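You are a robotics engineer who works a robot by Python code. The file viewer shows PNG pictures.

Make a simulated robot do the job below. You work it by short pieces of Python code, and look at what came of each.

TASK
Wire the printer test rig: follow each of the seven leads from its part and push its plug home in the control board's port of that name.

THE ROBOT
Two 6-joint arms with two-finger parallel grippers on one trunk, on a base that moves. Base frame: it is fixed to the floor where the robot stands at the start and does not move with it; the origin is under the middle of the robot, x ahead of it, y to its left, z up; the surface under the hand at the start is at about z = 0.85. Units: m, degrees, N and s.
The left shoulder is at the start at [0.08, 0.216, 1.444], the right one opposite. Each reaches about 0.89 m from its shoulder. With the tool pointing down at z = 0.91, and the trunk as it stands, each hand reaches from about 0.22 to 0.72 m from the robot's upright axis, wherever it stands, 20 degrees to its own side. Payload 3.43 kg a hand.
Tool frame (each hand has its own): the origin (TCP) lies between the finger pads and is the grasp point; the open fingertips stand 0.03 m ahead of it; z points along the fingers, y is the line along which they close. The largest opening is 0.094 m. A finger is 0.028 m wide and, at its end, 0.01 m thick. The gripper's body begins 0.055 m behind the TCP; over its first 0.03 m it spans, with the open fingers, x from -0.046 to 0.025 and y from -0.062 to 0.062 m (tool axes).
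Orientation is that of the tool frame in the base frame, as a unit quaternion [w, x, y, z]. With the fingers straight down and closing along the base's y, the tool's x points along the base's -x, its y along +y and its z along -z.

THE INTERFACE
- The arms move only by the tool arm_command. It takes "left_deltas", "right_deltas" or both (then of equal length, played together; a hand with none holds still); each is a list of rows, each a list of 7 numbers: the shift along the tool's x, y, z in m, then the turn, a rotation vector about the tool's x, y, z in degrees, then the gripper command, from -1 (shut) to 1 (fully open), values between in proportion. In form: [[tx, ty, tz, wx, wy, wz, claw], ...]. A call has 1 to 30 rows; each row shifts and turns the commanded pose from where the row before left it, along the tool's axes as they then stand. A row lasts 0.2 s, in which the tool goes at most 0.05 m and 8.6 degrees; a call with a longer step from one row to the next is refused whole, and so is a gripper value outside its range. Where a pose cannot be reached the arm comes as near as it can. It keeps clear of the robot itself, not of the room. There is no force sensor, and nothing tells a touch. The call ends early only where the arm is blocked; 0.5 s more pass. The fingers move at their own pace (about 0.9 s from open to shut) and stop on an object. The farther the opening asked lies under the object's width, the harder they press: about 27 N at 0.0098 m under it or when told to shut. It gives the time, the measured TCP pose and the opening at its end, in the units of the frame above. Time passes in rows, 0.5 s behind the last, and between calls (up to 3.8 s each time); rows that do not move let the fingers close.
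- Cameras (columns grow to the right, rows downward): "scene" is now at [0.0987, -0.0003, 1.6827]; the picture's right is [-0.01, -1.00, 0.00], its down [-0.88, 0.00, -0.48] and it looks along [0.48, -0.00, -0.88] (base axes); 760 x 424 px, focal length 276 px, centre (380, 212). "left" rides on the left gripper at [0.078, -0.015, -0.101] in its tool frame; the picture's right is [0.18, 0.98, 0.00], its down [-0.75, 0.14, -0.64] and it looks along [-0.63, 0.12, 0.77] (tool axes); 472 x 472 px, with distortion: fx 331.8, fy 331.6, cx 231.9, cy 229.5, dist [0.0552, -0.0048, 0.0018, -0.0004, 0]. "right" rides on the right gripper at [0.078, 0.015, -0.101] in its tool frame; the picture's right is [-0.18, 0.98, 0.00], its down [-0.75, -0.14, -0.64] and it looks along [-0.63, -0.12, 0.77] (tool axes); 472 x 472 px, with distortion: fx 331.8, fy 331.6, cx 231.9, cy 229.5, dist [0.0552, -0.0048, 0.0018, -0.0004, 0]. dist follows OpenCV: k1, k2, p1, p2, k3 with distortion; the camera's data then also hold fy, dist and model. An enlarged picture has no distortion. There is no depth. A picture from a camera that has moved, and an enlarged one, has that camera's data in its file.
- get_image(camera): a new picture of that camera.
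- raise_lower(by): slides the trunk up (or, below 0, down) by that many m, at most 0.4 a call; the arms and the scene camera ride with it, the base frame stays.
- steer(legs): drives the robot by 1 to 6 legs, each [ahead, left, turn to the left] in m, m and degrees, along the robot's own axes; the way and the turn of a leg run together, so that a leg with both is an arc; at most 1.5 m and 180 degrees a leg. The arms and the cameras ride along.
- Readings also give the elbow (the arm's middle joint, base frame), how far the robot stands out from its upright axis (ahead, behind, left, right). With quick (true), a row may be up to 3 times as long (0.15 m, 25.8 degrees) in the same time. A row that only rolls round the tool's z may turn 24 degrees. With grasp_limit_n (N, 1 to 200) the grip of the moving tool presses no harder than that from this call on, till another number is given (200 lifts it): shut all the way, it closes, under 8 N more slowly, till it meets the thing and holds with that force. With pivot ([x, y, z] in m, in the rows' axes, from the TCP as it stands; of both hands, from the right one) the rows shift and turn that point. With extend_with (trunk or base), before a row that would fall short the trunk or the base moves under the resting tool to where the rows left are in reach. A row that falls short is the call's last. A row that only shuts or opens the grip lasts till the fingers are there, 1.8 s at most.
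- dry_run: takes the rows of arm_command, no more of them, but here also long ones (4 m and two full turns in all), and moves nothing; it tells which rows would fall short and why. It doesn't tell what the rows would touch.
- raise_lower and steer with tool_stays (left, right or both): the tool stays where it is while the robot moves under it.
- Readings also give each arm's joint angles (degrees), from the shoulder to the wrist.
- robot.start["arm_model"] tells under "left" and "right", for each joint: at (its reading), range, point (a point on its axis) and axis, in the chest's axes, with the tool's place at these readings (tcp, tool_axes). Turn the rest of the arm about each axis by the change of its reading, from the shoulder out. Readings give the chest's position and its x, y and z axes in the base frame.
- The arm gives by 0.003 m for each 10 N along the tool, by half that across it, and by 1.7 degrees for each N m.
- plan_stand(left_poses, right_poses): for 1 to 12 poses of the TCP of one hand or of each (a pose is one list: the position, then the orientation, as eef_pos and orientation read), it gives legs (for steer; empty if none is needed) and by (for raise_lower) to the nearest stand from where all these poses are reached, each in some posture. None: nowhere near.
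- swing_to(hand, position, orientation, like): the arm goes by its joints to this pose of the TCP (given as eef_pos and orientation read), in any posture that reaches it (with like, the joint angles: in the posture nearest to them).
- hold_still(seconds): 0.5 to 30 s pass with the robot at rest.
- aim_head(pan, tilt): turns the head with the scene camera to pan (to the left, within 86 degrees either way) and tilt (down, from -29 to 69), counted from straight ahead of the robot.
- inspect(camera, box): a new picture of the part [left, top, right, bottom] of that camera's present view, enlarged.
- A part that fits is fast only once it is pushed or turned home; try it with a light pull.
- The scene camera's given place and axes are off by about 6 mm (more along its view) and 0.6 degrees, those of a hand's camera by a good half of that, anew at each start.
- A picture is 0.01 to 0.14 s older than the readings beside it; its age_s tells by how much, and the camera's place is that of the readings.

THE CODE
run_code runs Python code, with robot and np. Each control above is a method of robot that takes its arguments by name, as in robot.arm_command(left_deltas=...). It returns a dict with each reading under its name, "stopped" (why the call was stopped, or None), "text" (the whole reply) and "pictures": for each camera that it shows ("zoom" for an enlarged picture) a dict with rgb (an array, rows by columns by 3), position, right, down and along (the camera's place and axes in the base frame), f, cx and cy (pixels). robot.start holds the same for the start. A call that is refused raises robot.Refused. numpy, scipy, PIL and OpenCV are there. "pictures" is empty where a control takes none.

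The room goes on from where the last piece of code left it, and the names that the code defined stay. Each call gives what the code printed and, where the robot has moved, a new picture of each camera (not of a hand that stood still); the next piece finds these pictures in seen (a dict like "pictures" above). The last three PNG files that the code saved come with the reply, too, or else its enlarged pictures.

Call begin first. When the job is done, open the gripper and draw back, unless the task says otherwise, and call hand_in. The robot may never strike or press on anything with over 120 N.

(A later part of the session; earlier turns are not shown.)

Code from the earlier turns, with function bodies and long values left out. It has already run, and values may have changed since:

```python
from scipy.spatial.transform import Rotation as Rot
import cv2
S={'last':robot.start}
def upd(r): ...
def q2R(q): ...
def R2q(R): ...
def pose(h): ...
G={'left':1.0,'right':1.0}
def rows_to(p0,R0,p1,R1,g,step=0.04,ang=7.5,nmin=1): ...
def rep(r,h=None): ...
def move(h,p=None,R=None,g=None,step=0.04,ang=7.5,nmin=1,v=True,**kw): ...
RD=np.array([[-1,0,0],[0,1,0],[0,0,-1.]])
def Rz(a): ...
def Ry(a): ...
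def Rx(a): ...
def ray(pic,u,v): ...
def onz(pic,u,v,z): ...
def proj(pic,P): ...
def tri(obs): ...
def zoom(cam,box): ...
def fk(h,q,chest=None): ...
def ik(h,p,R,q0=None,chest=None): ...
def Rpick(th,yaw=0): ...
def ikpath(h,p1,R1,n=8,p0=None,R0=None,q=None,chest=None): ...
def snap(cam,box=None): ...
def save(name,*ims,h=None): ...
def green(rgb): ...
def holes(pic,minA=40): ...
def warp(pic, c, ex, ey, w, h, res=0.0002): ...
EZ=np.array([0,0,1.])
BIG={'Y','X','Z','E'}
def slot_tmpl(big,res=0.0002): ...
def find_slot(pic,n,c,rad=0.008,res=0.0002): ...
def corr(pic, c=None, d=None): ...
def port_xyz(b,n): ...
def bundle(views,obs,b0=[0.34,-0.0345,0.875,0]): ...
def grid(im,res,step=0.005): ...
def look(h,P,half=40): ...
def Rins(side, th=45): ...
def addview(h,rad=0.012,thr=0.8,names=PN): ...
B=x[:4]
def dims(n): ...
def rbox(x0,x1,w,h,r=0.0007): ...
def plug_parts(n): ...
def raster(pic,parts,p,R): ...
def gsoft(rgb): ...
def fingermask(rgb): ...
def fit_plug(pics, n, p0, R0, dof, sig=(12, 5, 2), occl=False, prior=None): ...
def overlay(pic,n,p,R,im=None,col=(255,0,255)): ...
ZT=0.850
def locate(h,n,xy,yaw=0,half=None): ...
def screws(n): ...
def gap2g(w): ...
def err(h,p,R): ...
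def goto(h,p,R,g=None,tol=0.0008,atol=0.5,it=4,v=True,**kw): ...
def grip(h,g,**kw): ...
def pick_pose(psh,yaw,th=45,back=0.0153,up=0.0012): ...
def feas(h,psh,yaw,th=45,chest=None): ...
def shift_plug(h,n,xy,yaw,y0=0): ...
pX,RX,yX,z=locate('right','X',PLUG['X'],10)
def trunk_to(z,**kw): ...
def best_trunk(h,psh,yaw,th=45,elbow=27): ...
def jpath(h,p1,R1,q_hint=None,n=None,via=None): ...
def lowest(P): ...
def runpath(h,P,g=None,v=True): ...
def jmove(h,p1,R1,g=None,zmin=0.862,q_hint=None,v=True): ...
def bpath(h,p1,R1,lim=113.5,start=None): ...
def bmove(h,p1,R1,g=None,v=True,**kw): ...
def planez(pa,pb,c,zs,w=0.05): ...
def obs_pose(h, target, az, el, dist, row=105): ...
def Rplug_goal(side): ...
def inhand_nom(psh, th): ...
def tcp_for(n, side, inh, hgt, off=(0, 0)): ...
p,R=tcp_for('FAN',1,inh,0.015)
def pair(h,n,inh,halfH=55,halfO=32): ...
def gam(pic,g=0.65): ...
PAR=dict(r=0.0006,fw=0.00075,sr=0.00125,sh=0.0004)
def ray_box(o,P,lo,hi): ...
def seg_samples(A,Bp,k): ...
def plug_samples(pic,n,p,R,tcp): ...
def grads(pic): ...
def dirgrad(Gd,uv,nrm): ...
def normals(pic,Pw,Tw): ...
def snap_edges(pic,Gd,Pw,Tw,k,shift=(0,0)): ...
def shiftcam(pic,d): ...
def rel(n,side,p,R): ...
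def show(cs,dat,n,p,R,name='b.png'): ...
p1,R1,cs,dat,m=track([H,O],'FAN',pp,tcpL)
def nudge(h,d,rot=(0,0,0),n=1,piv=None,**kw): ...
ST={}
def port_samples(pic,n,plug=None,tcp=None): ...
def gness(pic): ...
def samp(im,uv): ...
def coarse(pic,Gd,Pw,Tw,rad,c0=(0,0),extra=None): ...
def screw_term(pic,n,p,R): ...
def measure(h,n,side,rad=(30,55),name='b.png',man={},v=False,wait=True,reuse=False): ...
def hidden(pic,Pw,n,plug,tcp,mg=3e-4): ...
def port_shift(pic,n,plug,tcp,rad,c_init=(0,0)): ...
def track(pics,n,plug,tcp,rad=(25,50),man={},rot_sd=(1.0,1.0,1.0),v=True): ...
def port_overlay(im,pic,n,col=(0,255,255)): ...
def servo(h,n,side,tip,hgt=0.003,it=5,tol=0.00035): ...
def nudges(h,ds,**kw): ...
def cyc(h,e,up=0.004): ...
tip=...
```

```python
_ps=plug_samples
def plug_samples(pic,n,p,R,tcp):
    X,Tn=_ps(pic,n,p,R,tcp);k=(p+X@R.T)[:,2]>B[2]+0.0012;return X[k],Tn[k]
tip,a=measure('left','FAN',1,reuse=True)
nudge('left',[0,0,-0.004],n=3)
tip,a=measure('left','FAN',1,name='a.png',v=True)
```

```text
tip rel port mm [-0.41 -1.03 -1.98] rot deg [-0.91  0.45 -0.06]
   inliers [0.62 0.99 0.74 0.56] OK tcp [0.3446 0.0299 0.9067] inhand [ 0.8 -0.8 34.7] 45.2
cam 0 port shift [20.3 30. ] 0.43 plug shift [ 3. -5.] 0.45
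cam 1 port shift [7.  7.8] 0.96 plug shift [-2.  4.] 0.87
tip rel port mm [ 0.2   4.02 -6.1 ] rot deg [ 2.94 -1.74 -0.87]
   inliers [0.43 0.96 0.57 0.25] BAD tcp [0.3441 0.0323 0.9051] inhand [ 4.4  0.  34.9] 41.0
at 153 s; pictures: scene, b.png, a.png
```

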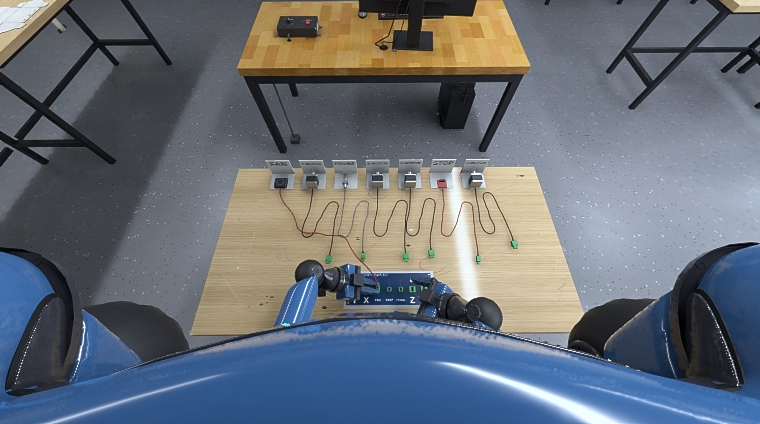

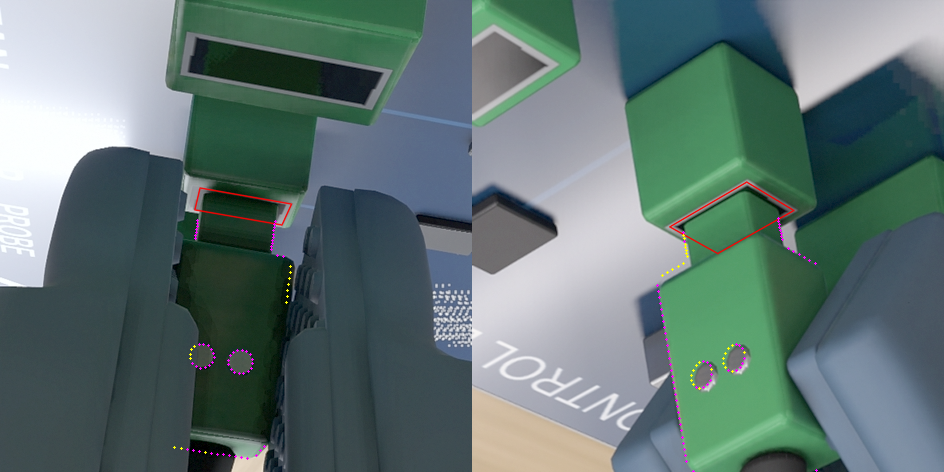

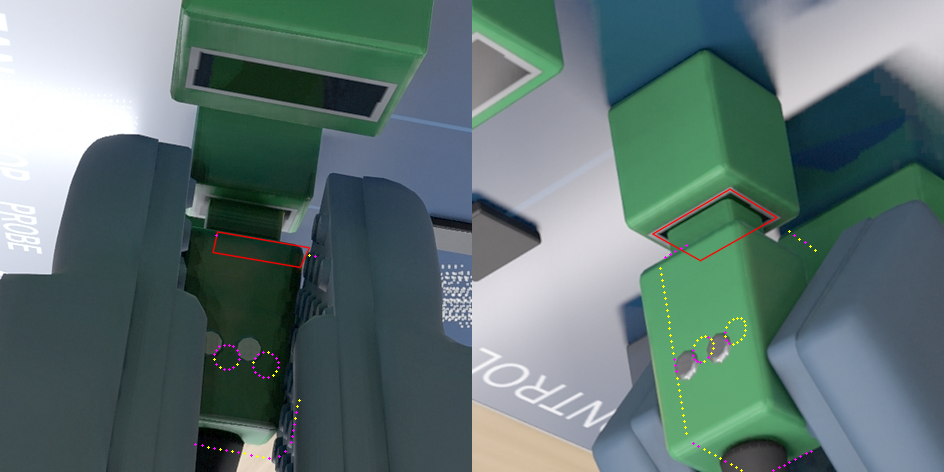

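```python
def depth(h,n,side,name='b.png',c_init=(0,0),held=True,obs_h=None):
    upd(robot.hold_still(seconds=0.5))
    o=obs_h or ('right' if h=='left' else 'left');c=port_xyz(B,n)+[0,0,0.006]
    O=corr(look(o,c,30));Hh=corr(look(h,c,50)) if held else None
    R=Rplug_goal(side);Gd=grads(O);tcp=pose(h) if held else None
    # find the screws first, then the port's near edges
    pl=(port_xyz(B,n)+[0,0,0.002],R)
    d,sc=port_near(O,n,Gd,c_init);O2=shiftcam(O,d)
    best=None
    for zz in np.arange(-0.001,0.010,0.0002):
        p=port_xyz(B,n)+[0,0,zz];X,Tn=plug_samples(O2,n,p,R,tcp)
        s,v=coarse(O2,Gd,p+X@R.T,Tn@R.T,3,extra=screw_term(O2,n,p,R))
        v-=0.004*(s@s)
        if best is None or v>best[0]: best=(v,zz,s,X)
    v,zz,s,X=best;p=port_xyz(B,n)+[0,0,zz]
    print(f'{n}: shoulder above port {zz*1000:.1f} mm, score {v:.2f} shift {s} port {d.round(1)} {sc:.2f}','tcp',pose(h)[0].round(4),'gap',S['last'][h+'_finger_gap'])
    im=port_overlay(np.ascontiguousarray(gam(O2)['rgb']),O2,n)
    for u,v_ in proj(O2,p+X@R.T)+s: cv2.circle(im,(int(round(u)),int(round(v_))),1,(255,0,255),-1)
    ims=[im,gam(O)['rgb']]+([gam(Hh)['rgb']] if held else [])
    save(name,*[np.rot90(i,2) for i in ims]);return zz
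def port_near(pic,n,Gd,c_init,rad=30):
    hw=0.009 if n in BIG else 0.006;c0=port_xyz(B,n);Rb=Rz(np.degrees(B[3]));X=[];Tn=[]
    P=rbox(-hw,hw,2*hw,PAR['ph'],PAR['r'])+[0,0,-PAR['ph']/2-PAR['drop']];uv=proj(pic,c0+P@Rb.T).astype(np.float32);h=cv2.convexHull(uv,returnPoints=False)[:,0]
    for a,b in zip(h,np.roll(h,1)):
        Ln=np.linalg.norm(uv[a]-uv[b])
        if Ln<12 or min(P[a][2],P[b][2])>-0.004: continue
        x_,t_=seg_samples(P[a],P[b],int(Ln/3));X.append(x_);Tn.append(t_)
    return coarse(pic,Gd,c0+np.vstack(X)@Rb.T,np.vstack(Tn)@Rb.T,rad,c_init)
# port housing height from the earlier clear view
Oc=cs[1];Gd=grads(Oc)
for ph in [0.011,0.012,0.0125,0.013,0.0135,0.014,0.015]:
    PAR['ph']=ph;print(ph,port_near(Oc,'FAN',Gd,(0,0),8))
```

```text
0.011 (array([-2.,  6.]), 0.12554524097126565)
0.012 (array([-6., -4.]), 0.14211355445737534)
0.0125 (array([-5.,  0.]), 0.15203510300223072)
0.013 (array([-3.,  3.]), 0.15407840088317926)
0.0135 (array([-2.,  6.]), 0.14949934930912476)
0.014 (array([-3.,  5.]), 0.1420637086439289)
0.015 (array([-3.,  2.]), 0.13524500340037077)
at 153 s; pictures: none, as the robot has not moved
```

```python
def register(O,ref,n,rad=35):
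    # match the lower housing + board around it against the reference view; returns pixel shift for O
    c=port_xyz(B,n)+[0,0,-0.007];d=ref['position']-c;d/=np.linalg.norm(d);ex=np.cross(EZ,d);ex/=np.linalg.norm(ex);ey=np.cross(d,ex)
    res=np.linalg.norm(ref['position']-c)/ref['f'];c=c-ey*0.003
    w,h_=int(0.026/res),int(0.012/res)
    def hp(im):
        g=np.sqrt(im.astype(np.float32)+2);return cv2.GaussianBlur(g,(0,0),1)-cv2.GaussianBlur(g,(0,0),5)
    A=hp(warp(ref,c,ex,ey,w,h_,res));Bi=hp(warp(O,c,ex,ey,w+2*rad,h_+2*rad,res))
    m=cv2.matchTemplate(Bi,A,cv2.TM_CCOEFF_NORMED);v,u=np.unravel_index(m.argmax(),m.shape)
    return proj(O,c+ex*(u-rad)*res+ey*(v-rad)*res)-proj(O,c),float(m.max())
def depth(h,n,side,name='b.png',held=True):
    upd(robot.hold_still(seconds=0.5))
    o='right' if h=='left' else 'left';c=port_xyz(B,n)+[0,0,0.004]
    O=corr(look(o,c,32));Hh=corr(look(h,c,50)) if held else None
    R=Rplug_goal(side);Gd=grads(O);tcp=pose(h) if held else None
    d,sc=register(O,ST['Oref'],n);O2=shiftcam(O,d);best=None
    for zz in np.arange(-0.001,0.010,0.0002):
        p=port_xyz(B,n)+[0,0,zz];X,Tn=plug_samples(O2,n,p,R,tcp)
        s,v=coarse(O2,Gd,p+X@R.T,Tn@R.T,4,extra=screw_term(O2,n,p,R))
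        v-=0.004*s[1]**2
        if best is None or v>best[0]: best=(v,zz,s,X)
    v,zz,s,X=best;p=port_xyz(B,n)+[0,0,zz]
    print(f'{n}: shoulder above port {zz*1000:.1f} mm, score {v:.2f} shift {s} port {d.round(1)} {sc:.2f}','tcp',pose(h)[0].round(4),'gap',S['last'][h+'_finger_gap'])
    im=port_overlay(np.ascontiguousarray(gam(O2)['rgb']),O2,n)
    for u,v_ in proj(O2,p+X@R.T)+s: cv2.circle(im,(int(round(u)),int(round(v_))),1,(255,0,255),-1)
    ims=[im,gam(O)['rgb']]+([gam(Hh)['rgb']] if held else [])
    save(name,*[np.rot90(i,2) for i in ims]);return zz
ST['Oref']=cs[1]
zz=depth('left','FAN',1,'a.png')
nudge('left',[0,0,-0.004],n=3)
zz=depth('left','FAN',1,'b.png')
```

```text
FAN: shoulder above port 4.0 mm, score 0.88 shift [ 0. -1.] port [6.8 7.4] 0.44 tcp [0.3441 0.0323 0.9051] gap 0.0119
FAN: shoulder above port -0.2 mm, score 0.89 shift [1. 0.] port [6.8 7.4] 0.42 tcp [0.3441 0.032  0.9008] gap 0.0119
at 155 s; pictures: scene, left, a.png, b.png
```

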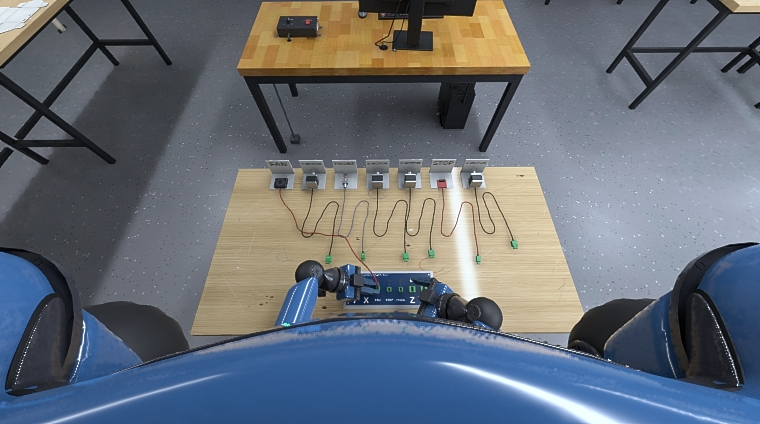

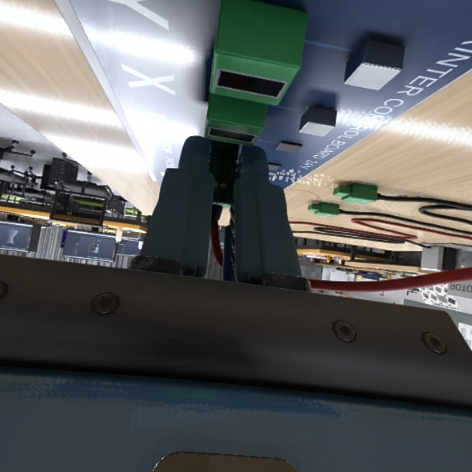

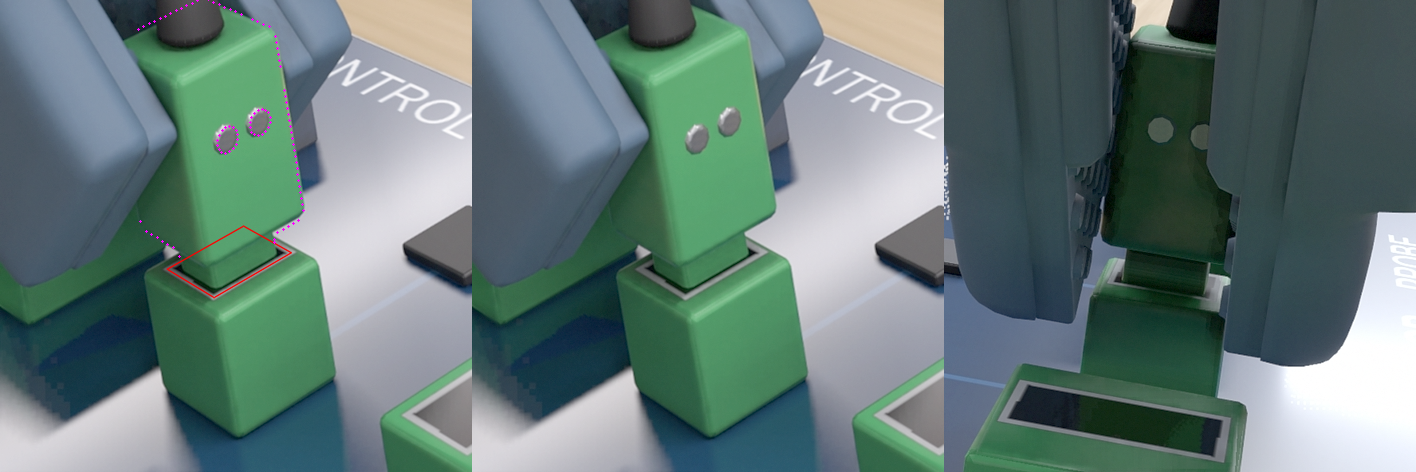

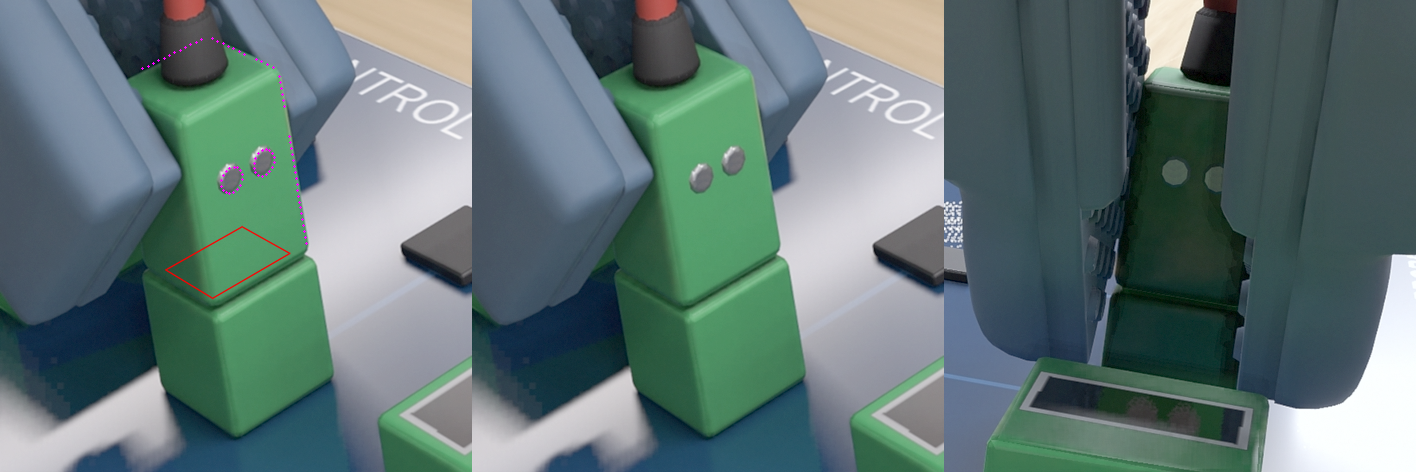

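```python
nudge('left',[0,0,-0.002],n=2)
zz=depth('left','FAN',1,'a.png')
nudge('left',[0,0,0.0025],n=2)
zz=depth('left','FAN',1,'b.png')
nudge('left',[0,0,0.0012],n=2)
zz=depth('left','FAN',1,'b.png')
```

```text
FAN: shoulder above port -0.4 mm, score 0.89 shift [1. 0.] port [6.8 7.4] 0.43 tcp [0.3441 0.0322 0.9004] gap 0.0119
FAN: shoulder above port -0.4 mm, score 0.89 shift [0. 0.] port [6.8 7.4] 0.42 tcp [0.3442 0.032  0.9005] gap 0.0119
FAN: shoulder above port -0.6 mm, score 0.90 shift [1. 0.] port [6.8 7.4] 0.42 tcp [0.3441 0.0319 0.9006] gap 0.0119
at 158 s; pictures: scene, a.png, b.png
```

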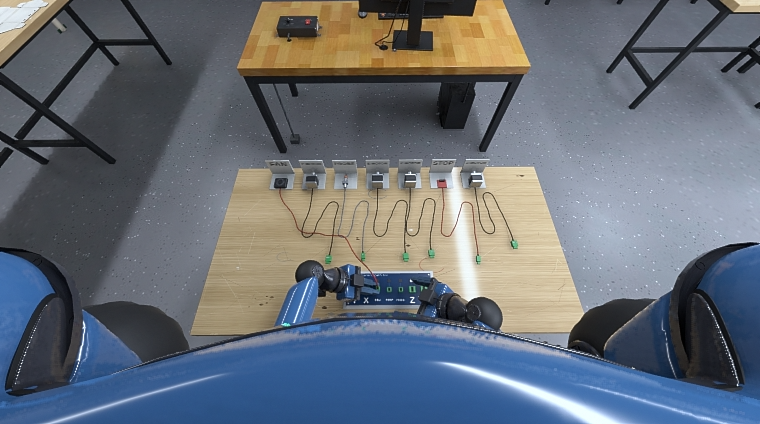

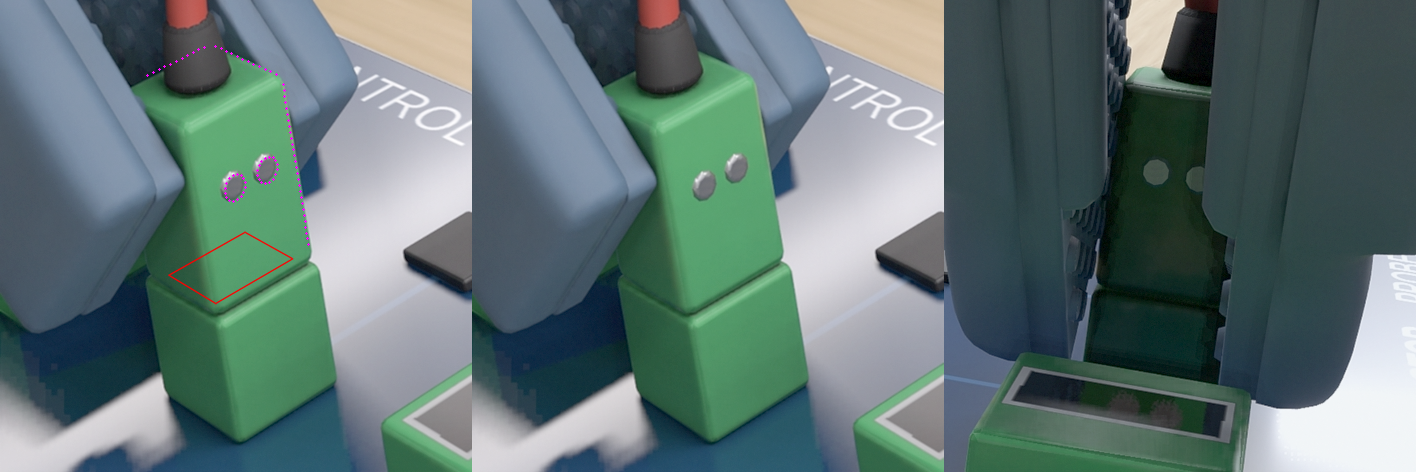

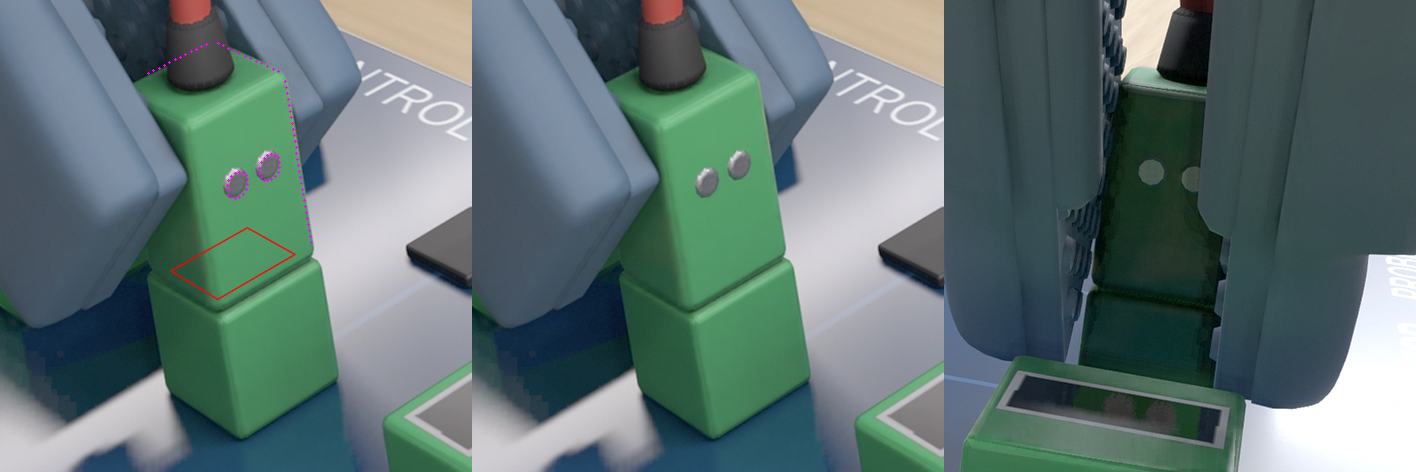

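```python
def release(h,n):
    r=grip(h,gap2g(dims(n)[0]+0.014));t,R=pose(h)
    nudge(h,-R[:,2]*0.025,n=4);nudge(h,-R[:,2]*0.05,n=4)
nudge('left',[0,0,-0.002],n=2)
release('left','FAN')
zz=depth('left','FAN',1,'a.png',held=False)
sc=snap('scene',[240,160,460,320]);save('b.png',sc)
```

```text
gap 0.0259 None
FAN: shoulder above port -0.4 mm, score 0.88 shift [1. 0.] port [ 2.3 14.4] 0.42 tcp [0.3447 0.0837 0.9486] gap 0.0259
at 162 s; pictures: scene, left, a.png, b.png
```

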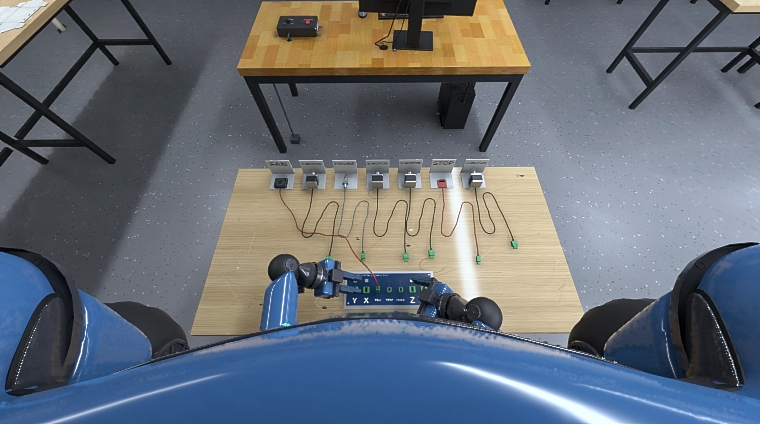

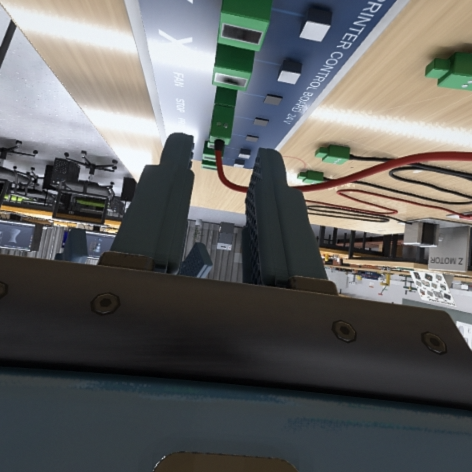

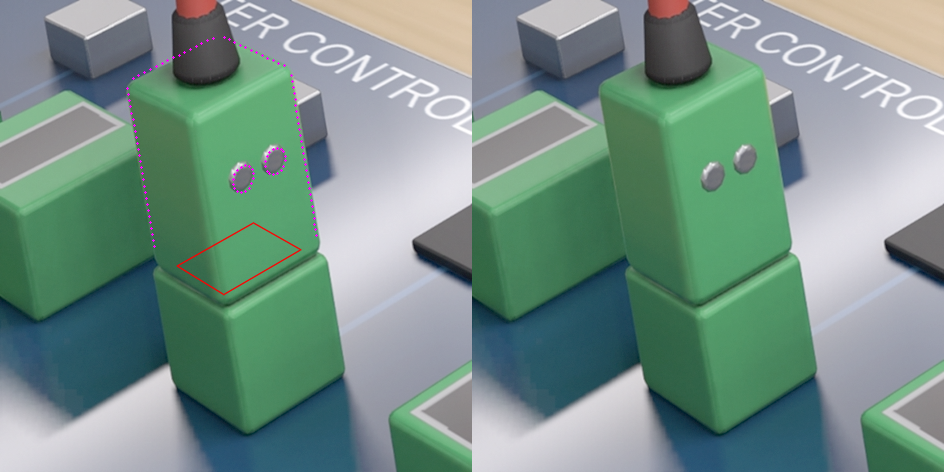

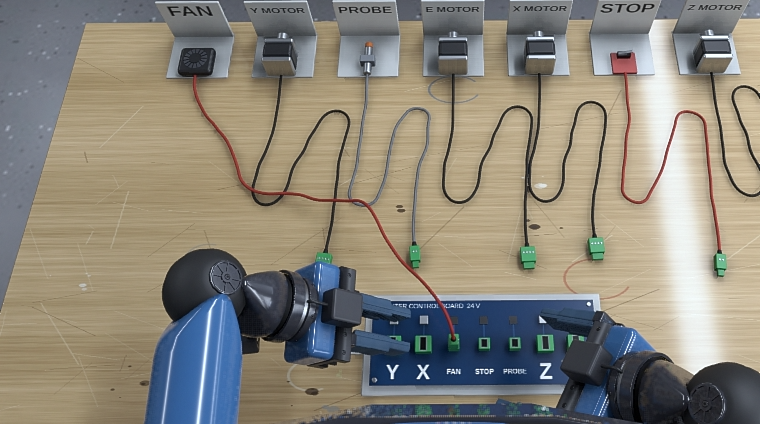

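```python
C=S['last']['chest position']
for cy in [-0.04,-0.07,-0.1]:
    print(cy,feas('left',pX,yX,chest=[C[0],cy]))
    print('  Z',feas('right',(0.488,-0.46),15,chest=[C[0],cy]),'PROBE',feas('right',(0.45,0.058),0,chest=[C[0],cy]))
    for n in ['X','Y']:
        print('  ins',n,ik('left',*tcp_for(n,1,ST['inh'],0.0),q0=[0,0,0,100,40,-100,-90],chest=[C[0],cy,1.49]))
QP=np.array([25,-5,0,122,0,-70,0.])
for hh in ['left','right']:
    a,b,c=fk(hh,QP);print(a.round(3),b[:,2].round(2),c[3].round(2),c[5].round(2))
```

```text
-0.04 [(1.34, 23, -111)]
  Z [(1.42, 35, -111), (1.44, 21, -103)] PROBE [(1.38, 27, -111)]
  ins X (array([   9.8,  -21.2,    0. ,  102.6,   44.2,  -90.6, -102.9]), 0.0)
  ins Y (array([  19. ,  -19.9,    0. ,  101.6,   42.4,  -97.2, -109.3]), 0.0)
-0.07 [(1.36, 30, -113)]
  Z [(1.42, 40, -114), (1.44, 30, -108)] PROBE [(1.36, 20, -109)]
  ins X (array([  17.5,  -20.2,    0. ,  101.8,   42.7,  -96.1, -108.3]), 0.0)
  ins Y (array([  26. ,  -18.1,    0. ,  100.4,   40.6, -102.1, -114.3]), 0.0)
-0.1 [(1.38, 33, -114), (1.4, 16, -104)]
  Z [(1.44, 35, -111), (1.46, 19, -102)] PROBE [(1.32, 25, -113)]
  ins X (array([  24.7,  -18.5,    0. ,  100.6,   41. , -101.2, -113.3]), 0.0)
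  ins Y (array([  32.3,  -15.9,    0. ,   98.6,   38.6, -106.5, -118.9]), 0.0)
[0.547 0.409 1.103] [ 0.66  0.31 -0.68] [0.14 0.22 1.13] [0.41 0.35 1.24]
[ 0.547 -0.407  1.103] [ 0.66 -0.31 -0.68] [ 0.14 -0.22  1.13] [ 0.41 -0.34  1.24]
at 162 s; pictures: none, as the robot has not moved
```

```python
def park(h):
    a,b,c=fk(h,QP);b=Rot.from_matrix(b).as_matrix()
    P,q0,q1=jpath(h,a,b,QP);lo=lowest(P);print('park low',lo.min().round(3))
    assert lo.min()>=min(lo[0]-0.004,0.97)
    return runpath(h,P,1.0,v=False)
r=bmove('right',pose('right')[0]+[0.02,-0.08,0.05],pose('right')[1])
park('right')
r=bmove('left',[0.40,0.14,1.03],Rz(-60)@Ry(-15)@RD,gap2g(0.042))
r=upd(robot.steer(legs=[[0,-0.05,0]]));print(r['robot x, y, heading'],r['chest position'],r['stopped'])
r=bmove('left',[0.50,-0.17,1.03],RD)
print(best_trunk('left',pX,yX))
```

```text
bulge 0 low 0.955 [  35.3  -35.3    0.   133.2   44.3 -101.5  -88.1]
time: 163.3
left_eef_pos: [0.3448, 0.0838, 0.9485]
left_orientation: [0.275, 0.652, 0.651, -0.274]
left_finger_gap: 0.0259
left_joint angles: [4.1, -22.6, 0.0, 109.2, 45.5, -90.5, -95.5]
left_elbow: [0.0267, 0.2072, 1.1522]
right_eef_pos: [0.2986, -0.1121, 1.0004]
right_orientation: [0.313, -0.468, 0.801, 0.202]
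right_finger_gap: 0.0938
right_joint angles: [12.7, -41.7, 0.0, 128.9, 43.2, -78.2, -79.1]
right_elbow: [-0.0728, -0.1681, 1.1992]
right hand out of reach, approached as far as the arm can: row 2 (row 2: the arm would meet the robot's body; short by 0.005 m and 0.0 degrees)
right joints allow a turn about the tool's z of: [250.0, -90.0]
trunk travel left (down, up): [-0.828, 0.012]
robot x, y, heading: [0.056, -0.0019, -0.1]
stands out: [0.337, 0.371, 0.305, 0.304]
chest position: [0.0561, -0.0003, 1.4961]
chest axes: [[1.0, 0.0, -0.0002], [0.0, 1.0, -0.0002], [0.0002, 0.0002, 1.0]]
head pan, tilt: [-0.3, 61.1]
right [ 0.2986 -0.1121  1.0004] [ 0.313 -0.468  0.801  0.202] gap 0.0938 j [12.7, -41.7, 0.0, 128.9, 43.2, -78.2, -79.1]
t 163.3 stopped None
park low 0.962
Traceback (most recent call last):
  File "code51", line 8, in <module>
    park('right')
    ~~~~^^^^^^^^^
  File "code51", line 5, in park
    assert lo.min()>=min(lo[0]-0.004,0.97)
           ^^^^^^^^^^^^^^^^^^^^^^^^^^^^^^^
AssertionError
at 163 s; pictures: scene, right
```

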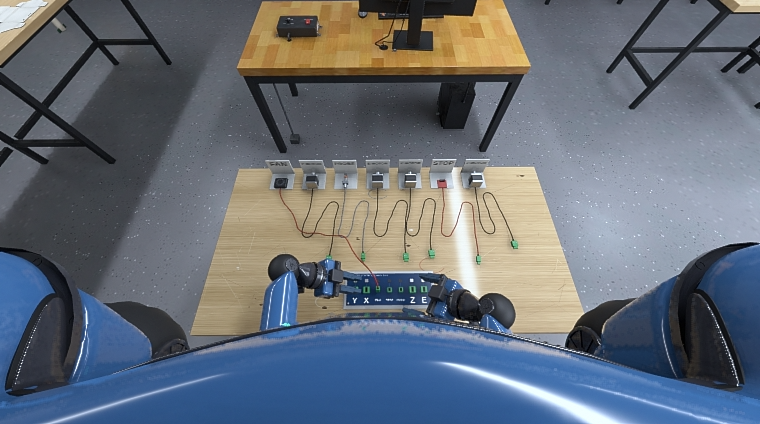

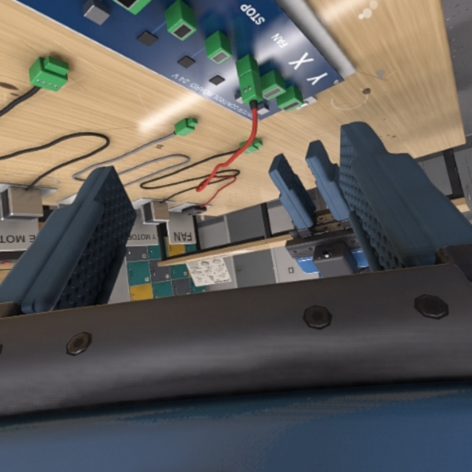

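```python
def park(h,zmin=0.955):
    a,b,c=fk(h,QP);b=Rot.from_matrix(b).as_matrix()
    P,q0,q1=jpath(h,a,b,QP);lo=lowest(P);print('park low',lo.min().round(3))
    assert lo.min()>=min(lo[0]-0.004,zmin)
    return runpath(h,P,1.0,v=False)
park('right')
r=bmove('left',[0.40,0.14,1.03],Rz(-60)@Ry(-15)@RD,gap2g(0.042))
r=upd(robot.steer(legs=[[0,-0.05,0]]));print(r['robot x, y, heading'],r['chest position'],r['stopped'])
r=bmove('left',[0.50,-0.17,1.03],RD)
print(best_trunk('left',pX,yX))
```

```text
park low 0.962
time: 164.2
left_eef_pos: [0.3441, 0.0836, 0.9487]
left_orientation: [0.275, 0.654, 0.65, -0.274]
left_finger_gap: 0.0259
left_joint angles: [4.1, -22.6, 0.0, 109.2, 45.5, -90.5, -95.5]
left_elbow: [0.0267, 0.2072, 1.1522]
right_eef_pos: [0.3339, -0.1379, 0.9975]
right_orientation: [0.3, -0.412, 0.844, 0.168]
right_finger_gap: 0.0938
right_joint angles: [14.0, -37.2, 0.0, 128.0, 38.2, -77.5, -70.1]
right_elbow: [-0.0502, -0.1719, 1.1867]
right hand out of reach, approached as far as the arm can: row 2 (row 2: the arm would meet the robot's body; short by 0.005 m and 1.0 degrees)
right joints allow a turn about the tool's z of: [0.0, -100.0]
trunk travel left (down, up): [-0.828, 0.012]
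robot x, y, heading: [0.056, -0.0019, -0.1]
stands out: [0.342, 0.371, 0.305, 0.31]
chest position: [0.0547, -0.0013, 1.497]
chest axes: [[1.0, -0.0001, 0.0005], [0.0001, 1.0, 0.0], [-0.0005, 0.0, 1.0]]
head pan, tilt: [-0.3, 61.1]
bulge 0 low 0.918 [  -6.8  -16.4    0.   129.1   12.3 -103.4  -49.4]
left [0.4013 0.1407 1.0306] [ 0.113  0.494  0.86  -0.063] gap 0.042 j [-6.9, -16.3, 0.0, 129.4, 12.1, -103.6, -49.1]
t 166.5 stopped None
[0.0525, -0.0536, -0.0] [0.0545, -0.0567, 1.4963] None
bulge 0 low 0.998 [ -42.1   23.4    0.    83.4    0.2 -106.7   42.1]
left [ 0.5006 -0.1659  1.0304] [ 0.002  0.001  1.    -0.002] gap 0.042 j [-42.0, 23.3, 0.0, 83.6, 0.0, -106.8, 42.0]
t 171.3 stopped None
(np.float64(1.344), array([ -33.7,   49.3,    0. ,   27.5,   27. , -113.2,   38.7]))
at 171 s; pictures: scene, right, left
```

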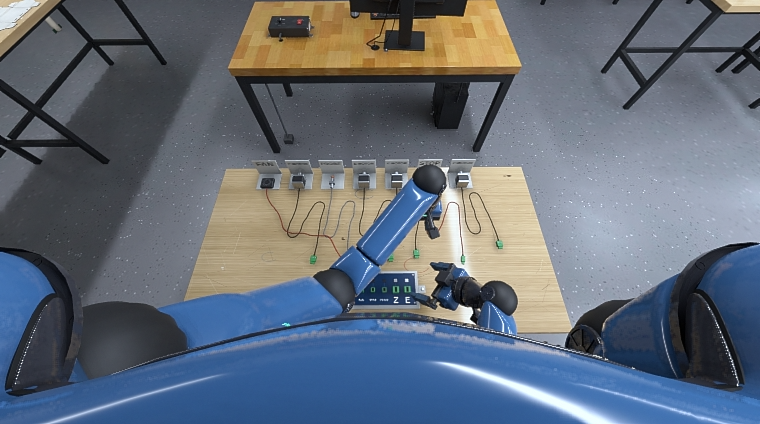

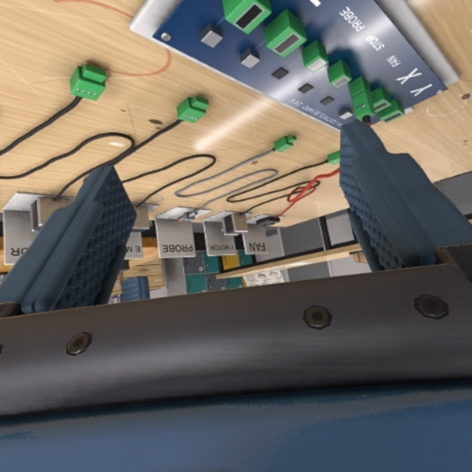

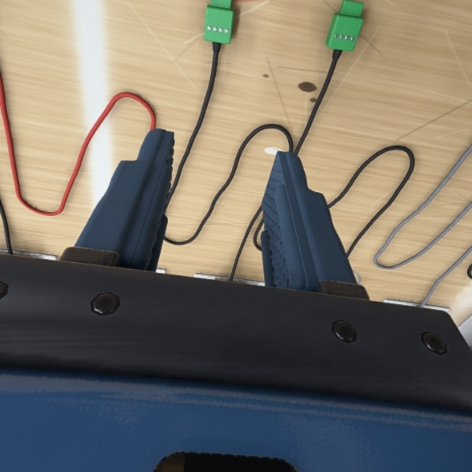

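```python
def runpath(h,P,g=None,v=True):
    if g is not None: G[h]=g
    rows=[]
    for a,b in zip(P,P[1:]): rows+=rows_to(a[0],a[1],b[0],b[1],G[h],0.045,8.4)
    while rows:
        r=upd(robot.arm_command(**{h+'_deltas':rows[:30]}));rows=rows[30:]
        if r['stopped'] or 'out of reach' in r['text']: print(r['text']);raise RuntimeError('short')
    if v: rep(r,h)
    return r
r=bmove('right',pose('right')[0]+[0.07,-0.08,0.02],pose('right')[1])
park('right');rep(S['last'])
```

```text
bulge 0 low 0.963 [ 29.5 -20.7   0.  122.1  40.2 -95.4 -75.4]
time: 172.2
left_eef_pos: [0.501, -0.1662, 1.0302]
left_orientation: [0.002, 0.002, 1.0, -0.002]
left_finger_gap: 0.042
left_joint angles: [-42.0, 23.3, 0.0, 83.7, 0.1, -106.7, 41.9]
left_elbow: [0.2655, 0.0447, 1.1779]
right_eef_pos: [0.3346, -0.19, 0.9974]
right_orientation: [0.3, -0.412, 0.844, 0.168]
right_finger_gap: 0.0938
right_joint angles: [14.3, -37.3, 0.0, 128.2, 38.2, -77.7, -70.3]
right_elbow: [-0.0515, -0.2174, 1.1859]
right hand out of reach, approached as far as the arm can: row 1 (row 1: the arm would meet the robot's body; short by 0.017 m and 0.0 degrees)
right joints allow a turn about the tool's z of: [240.0, -100.0]
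trunk travel left (down, up): [-0.828, 0.012]
robot x, y, heading: [0.0525, -0.0537, -0.0]
stands out: [0.5, 0.371, 0.358, 0.358]
chest position: [0.0554, -0.0526, 1.4963]
chest axes: [[1.0, -0.0002, -0.0002], [0.0002, 1.0, 0.0002], [0.0002, -0.0002, 1.0]]
head pan, tilt: [-0.3, 61.1]
Traceback (most recent call last):
  File "code53", line 11, in <module>
    r=bmove('right',pose('right')[0]+[0.07,-0.08,0.02],pose('right')[1])
  File "code32", line 18, in bmove
    return runpath(h,P,g,v)
  File "code53", line 8, in runpath
    if r['stopped'] or 'out of reach' in r['text']: print(r['text']);raise RuntimeError('short')
                                                                     ^^^^^^^^^^^^^^^^^^^^^^^^^^^
RuntimeError: short
at 172 s; pictures: scene
```

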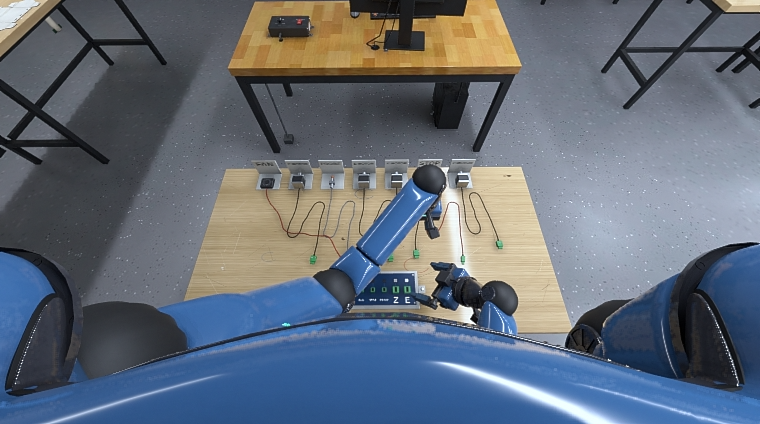

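```python
def rows_of(h,P,g=None):
    rows=[]
    for a,b in zip(P,P[1:]): rows+=rows_to(a[0],a[1],b[0],b[1],G[h] if g is None else g,0.045,8.4)
    return rows
def dry(h,P):
    rows=rows_of(h,P)[:30];r=robot.dry_run(**{h+'_deltas':rows});return r['text']
def jp(h,qs):
    p0,R0=pose(h);q=ik(h,p0,R0)[0];P=[(p0,R0)]
    for q1 in qs:
        q1=np.array(q1,float);n=max(1,int(np.ceil(abs(q1-q).max()/6)))
        for i in range(1,n+1):
            a,b,_=fk(h,q+(q1-q)*i/n);P.append((a,Rot.from_matrix(b).as_matrix()))
        q=q1
    return P
P=jp('right',[[10,-22,0,126,30,-78,-60],[30,-10,0,122,10,-74,-30],QP+[10,0,0,0,0,0,0]])
print(lowest(P).round(3),[a[0].round(2).tolist() for a in P]);print(dry('right',P))
```

```text
[0.964 0.972 0.981 0.994 0.996 1.    1.005 1.013 1.022 1.031 1.04  1.051
 1.061 1.073] [[0.33, -0.19, 1.0], [0.37, -0.2, 1.0], [0.41, -0.21, 1.01], [0.45, -0.22, 1.03], [0.47, -0.26, 1.03], [0.48, -0.3, 1.04], [0.5, -0.35, 1.04], [0.5, -0.39, 1.05], [0.5, -0.44, 1.06], [0.51, -0.46, 1.07], [0.51, -0.48, 1.08], [0.51, -0.49, 1.08], [0.51, -0.51, 1.09], [0.51, -0.53, 1.1]]
every row is in reach
at 172 s; pictures: scene
```

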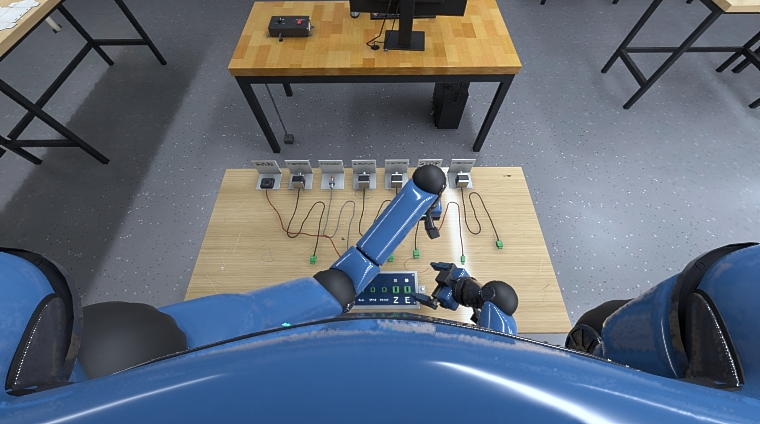

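```python
r=bmove('left',[0.53,0.06,1.03],RD)
r=runpath('right',P)
r=bmove('left',[0.50,-0.17,1.04],RD)
```

```text
bulge 0 low 1.0 [ -14.6   10.3    0.   102.5    0.  -112.7   14.6]
left [0.5281 0.0612 1.03  ] [ 0.002  0.002  1.    -0.003] gap 0.042 j [-14.7, 9.9, 0.0, 103.1, 0.2, -112.8, 14.7]
t 174.7 stopped None
right [ 0.5071 -0.5314  1.1014] [ 0.383  0.276  0.874 -0.12 ] gap 0.0938 j [35.5, -5.0, 0.0, 121.6, 0.4, -69.4, -0.4]
t 178.8 stopped None
bulge 0 low 1.001 [ -42.4   24.2    0.    83.9    0.  -108.1   42.4]
left [ 0.5027 -0.1694  1.0386] [-0.003 -0.003  1.     0.   ] gap 0.042 j [-42.2, 24.4, 0.0, 83.3, 0.1, -108.0, 42.5]
t 181.3 stopped None
at 181 s; pictures: scene, right, left
```

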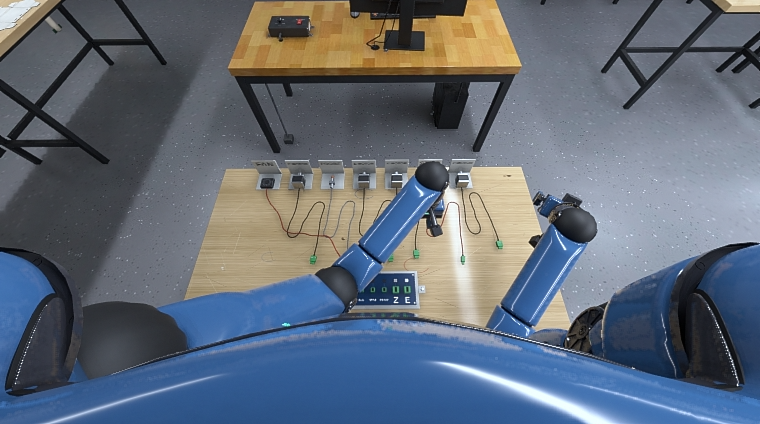

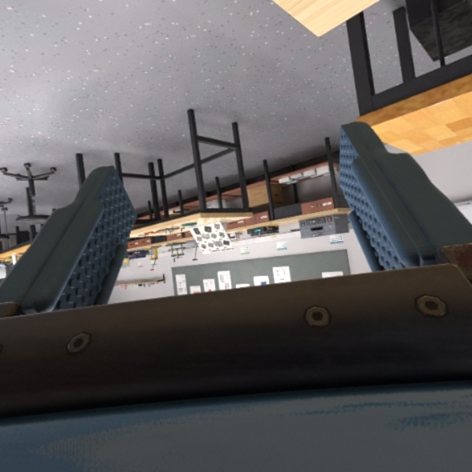

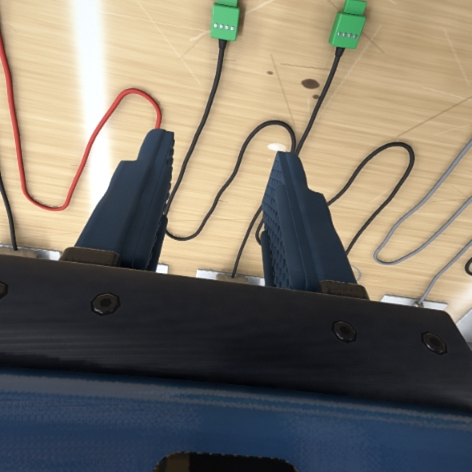

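```python
def hover(h,n,psh,yaw,elbow=24,lift=0.022,back=0.0155):
    cz,q=best_trunk(h,psh,yaw,elbow=elbow);print('trunk',cz,q)
    top=S['last']['chest position'][2]+S['last']['trunk travel left (down, up)'][1]-0.001
    tz=min(cz+lift,top);ST['cz']=cz
    dz=tz-S['last']['chest position'][2];lo=lowest([pose(h)])[0]
    assert lo+dz>0.872,(lo,dz)
    trunk_to(tz)
    p,R=pick_pose(psh,yaw,back=back)
    r=bmove(h,p+[0,0,lift],R,gap2g(dims(n)[0]+0.024),lim=114)
    upd(robot.hold_still(seconds=0.5))
    p2,R2,y2,z=locate(h,n,(psh+Rz(yaw)@[0.007,0,0])[:2],yaw);save('a.png',overlay(gam(z),n,p2,R2));return p2,y2
p2,y2=hover('left','X',pX,yX)
```

```text
trunk 1.348 [ -33.8   50.2    0.    24.9   26.7 -111.7   37.9]
chest [0.0562, -0.0522, 1.3698] None
bulge 0.02 low 0.873 [ -33.8   48.9    0.    27.5   27.  -112.8   38.6]
left [ 0.4874 -0.1739  0.9029] [-0.382 -0.019  0.924 -0.007] gap 0.042 j [-33.8, 49.7, 0.0, 25.7, 26.7, -112.0, 38.0]
t 185.9 stopped None
X shoulder [ 0.4608 -0.1766  0.856 ] yaw 2.5 cost 838.8
at 186 s; pictures: scene, right, left, a.png
```

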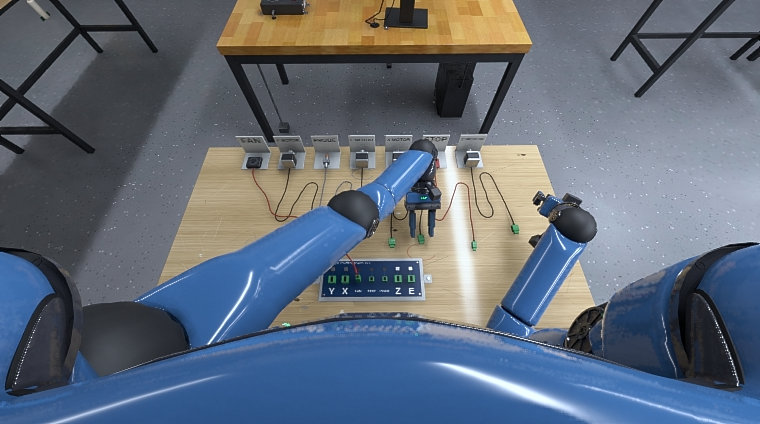

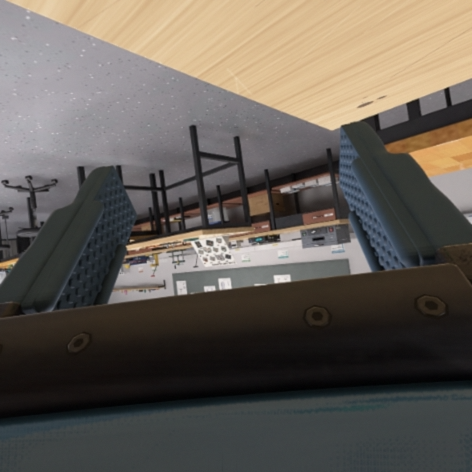

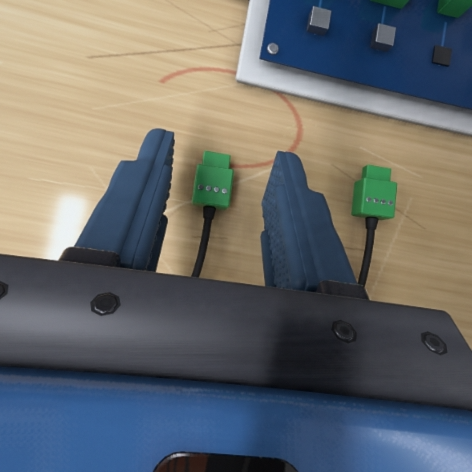

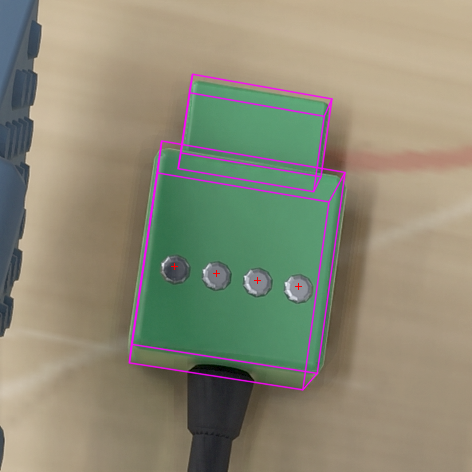

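```python
def inhand_now(h,n,name='b.png'):
    # plug still lying on the table: locate by screws/edges in the hand camera
    upd(robot.hold_still(seconds=0.5));t,Rt=pose(h)
    i0=inhand_nom([0.001,0,0.037],45);p=t+Rt@i0[0];R=Rt@i0[1]
    z=corr(look(h,p+R@[-0.006,0,0],48));Gd=grads(z);X,Tn=_ps(z,n,p,R,(t,Rt))
    s,sc=coarse(z,Gd,p+X@R.T,Tn@R.T,55,extra=screw_term(z,n,p,R))
    zc=ZT+0.006
    p1=onz(z,*(proj(z,p+R@[-0.012,0,0.006])+s),zc+0.006)-R@[-0.012,0,0.006]
    ih=Rt.T@(p1-t);print('in hand',(ih*1000).round(1),'score',round(sc,2),'tcp',t.round(4))
    save(name,overlay(gam(z),n,p1,R));return ih
def down_and_grip(h,n,psh,yaw,back=0.016):
    p,R=pick_pose(psh,yaw,back=back)
    dz=pose(h)[0][2]-p[2]
    tr=max(0,min(dz-0.004,S['last']['chest position'][2]-ST['cz']))
    goto(h,p+[0,0,dz],R,it=1,v=False)
    if tr>0.003: trunk_to(S['last']['chest position'][2]-tr)
    goto(h,p,R,step=0.005,it=2,tol=0.001,v=False)
    r=grip(h,-1)
    return inhand_now(h,n)
ih=down_and_grip('left','X',p2,y2)
```

```text
left at [ 0.4886 -0.1745  0.9022] err [-0.6 -0.9  0.8] [-0.1   0.08 -0.45] gap 0.042 
chest [0.0549, -0.0525, 1.3552] None
left at [ 0.4879 -0.1747  0.8819] err [ 0.1 -0.7  0.4] [-0.1   0.08 -0.45] gap 0.042 
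gap 0.0182 None
in hand [ 2.   1.3 38.6] score 0.85 tcp [ 0.4882 -0.1737  0.8819]
at 192 s; pictures: scene, right, left, b.png
```

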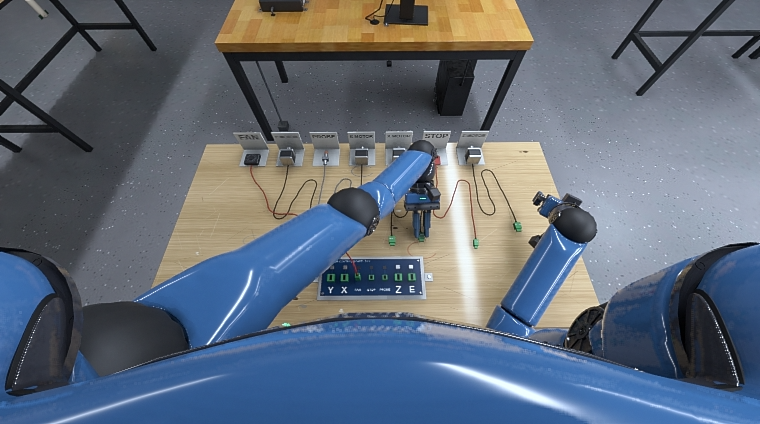

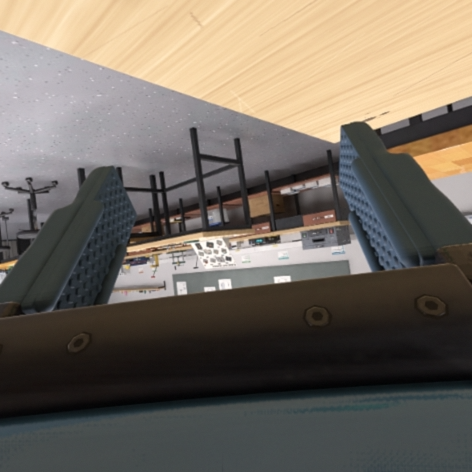

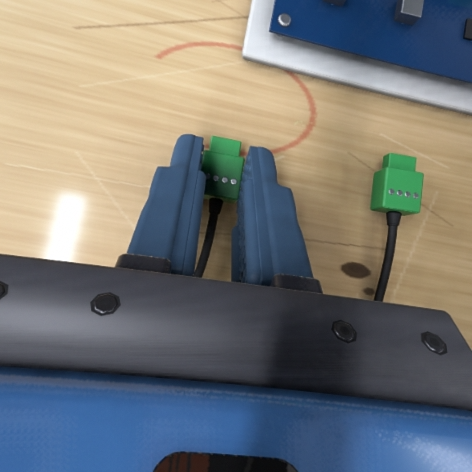

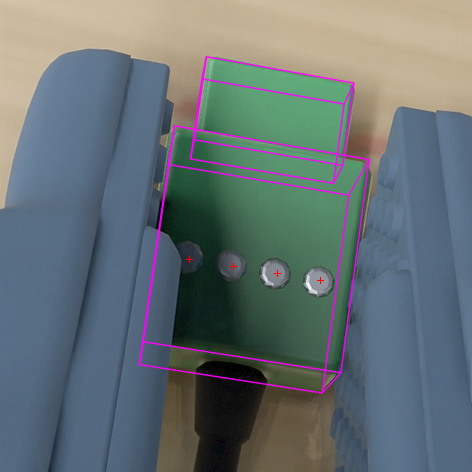

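```python
ST['inh']=inhand_nom(ih,45);ST['inh'][0][1]=0.0005
trunk_to(1.41)
r=bmove('left',[0.47,-0.14,0.97],Rz(-20)@Rpick(12),lim=114)
trunk_to(1.49)
p,R=tcp_for('X',1,ST['inh'],0.08)
print(p)
r=bmove('left',p+[0.015,0.01,0.012],R)
sc=snap('scene',[240,160,480,320]);save('b.png',sc)
```

```text
chest [0.0549, -0.0529, 1.4116] None
Traceback (most recent call last):
  File "code58", line 4, in <module>
    r=bmove('left',[0.47,-0.14,0.97],Rz(-20)@Rpick(12),lim=114)
  File "code32", line 16, in bmove
    P,bl,qs=bpath(h,p1,R1,**kw);lo=lowest(P)
            ~~~~~^^^^^^^^^^^^^^
  File "code32", line 14, in bpath
    raise RuntimeError('no path %s'%qs)
RuntimeError: no path [array([ -34.2,   43.9,    0. ,   37.5,   24.6, -115. ,   37.7])]
at 193 s; pictures: scene, right, left
```

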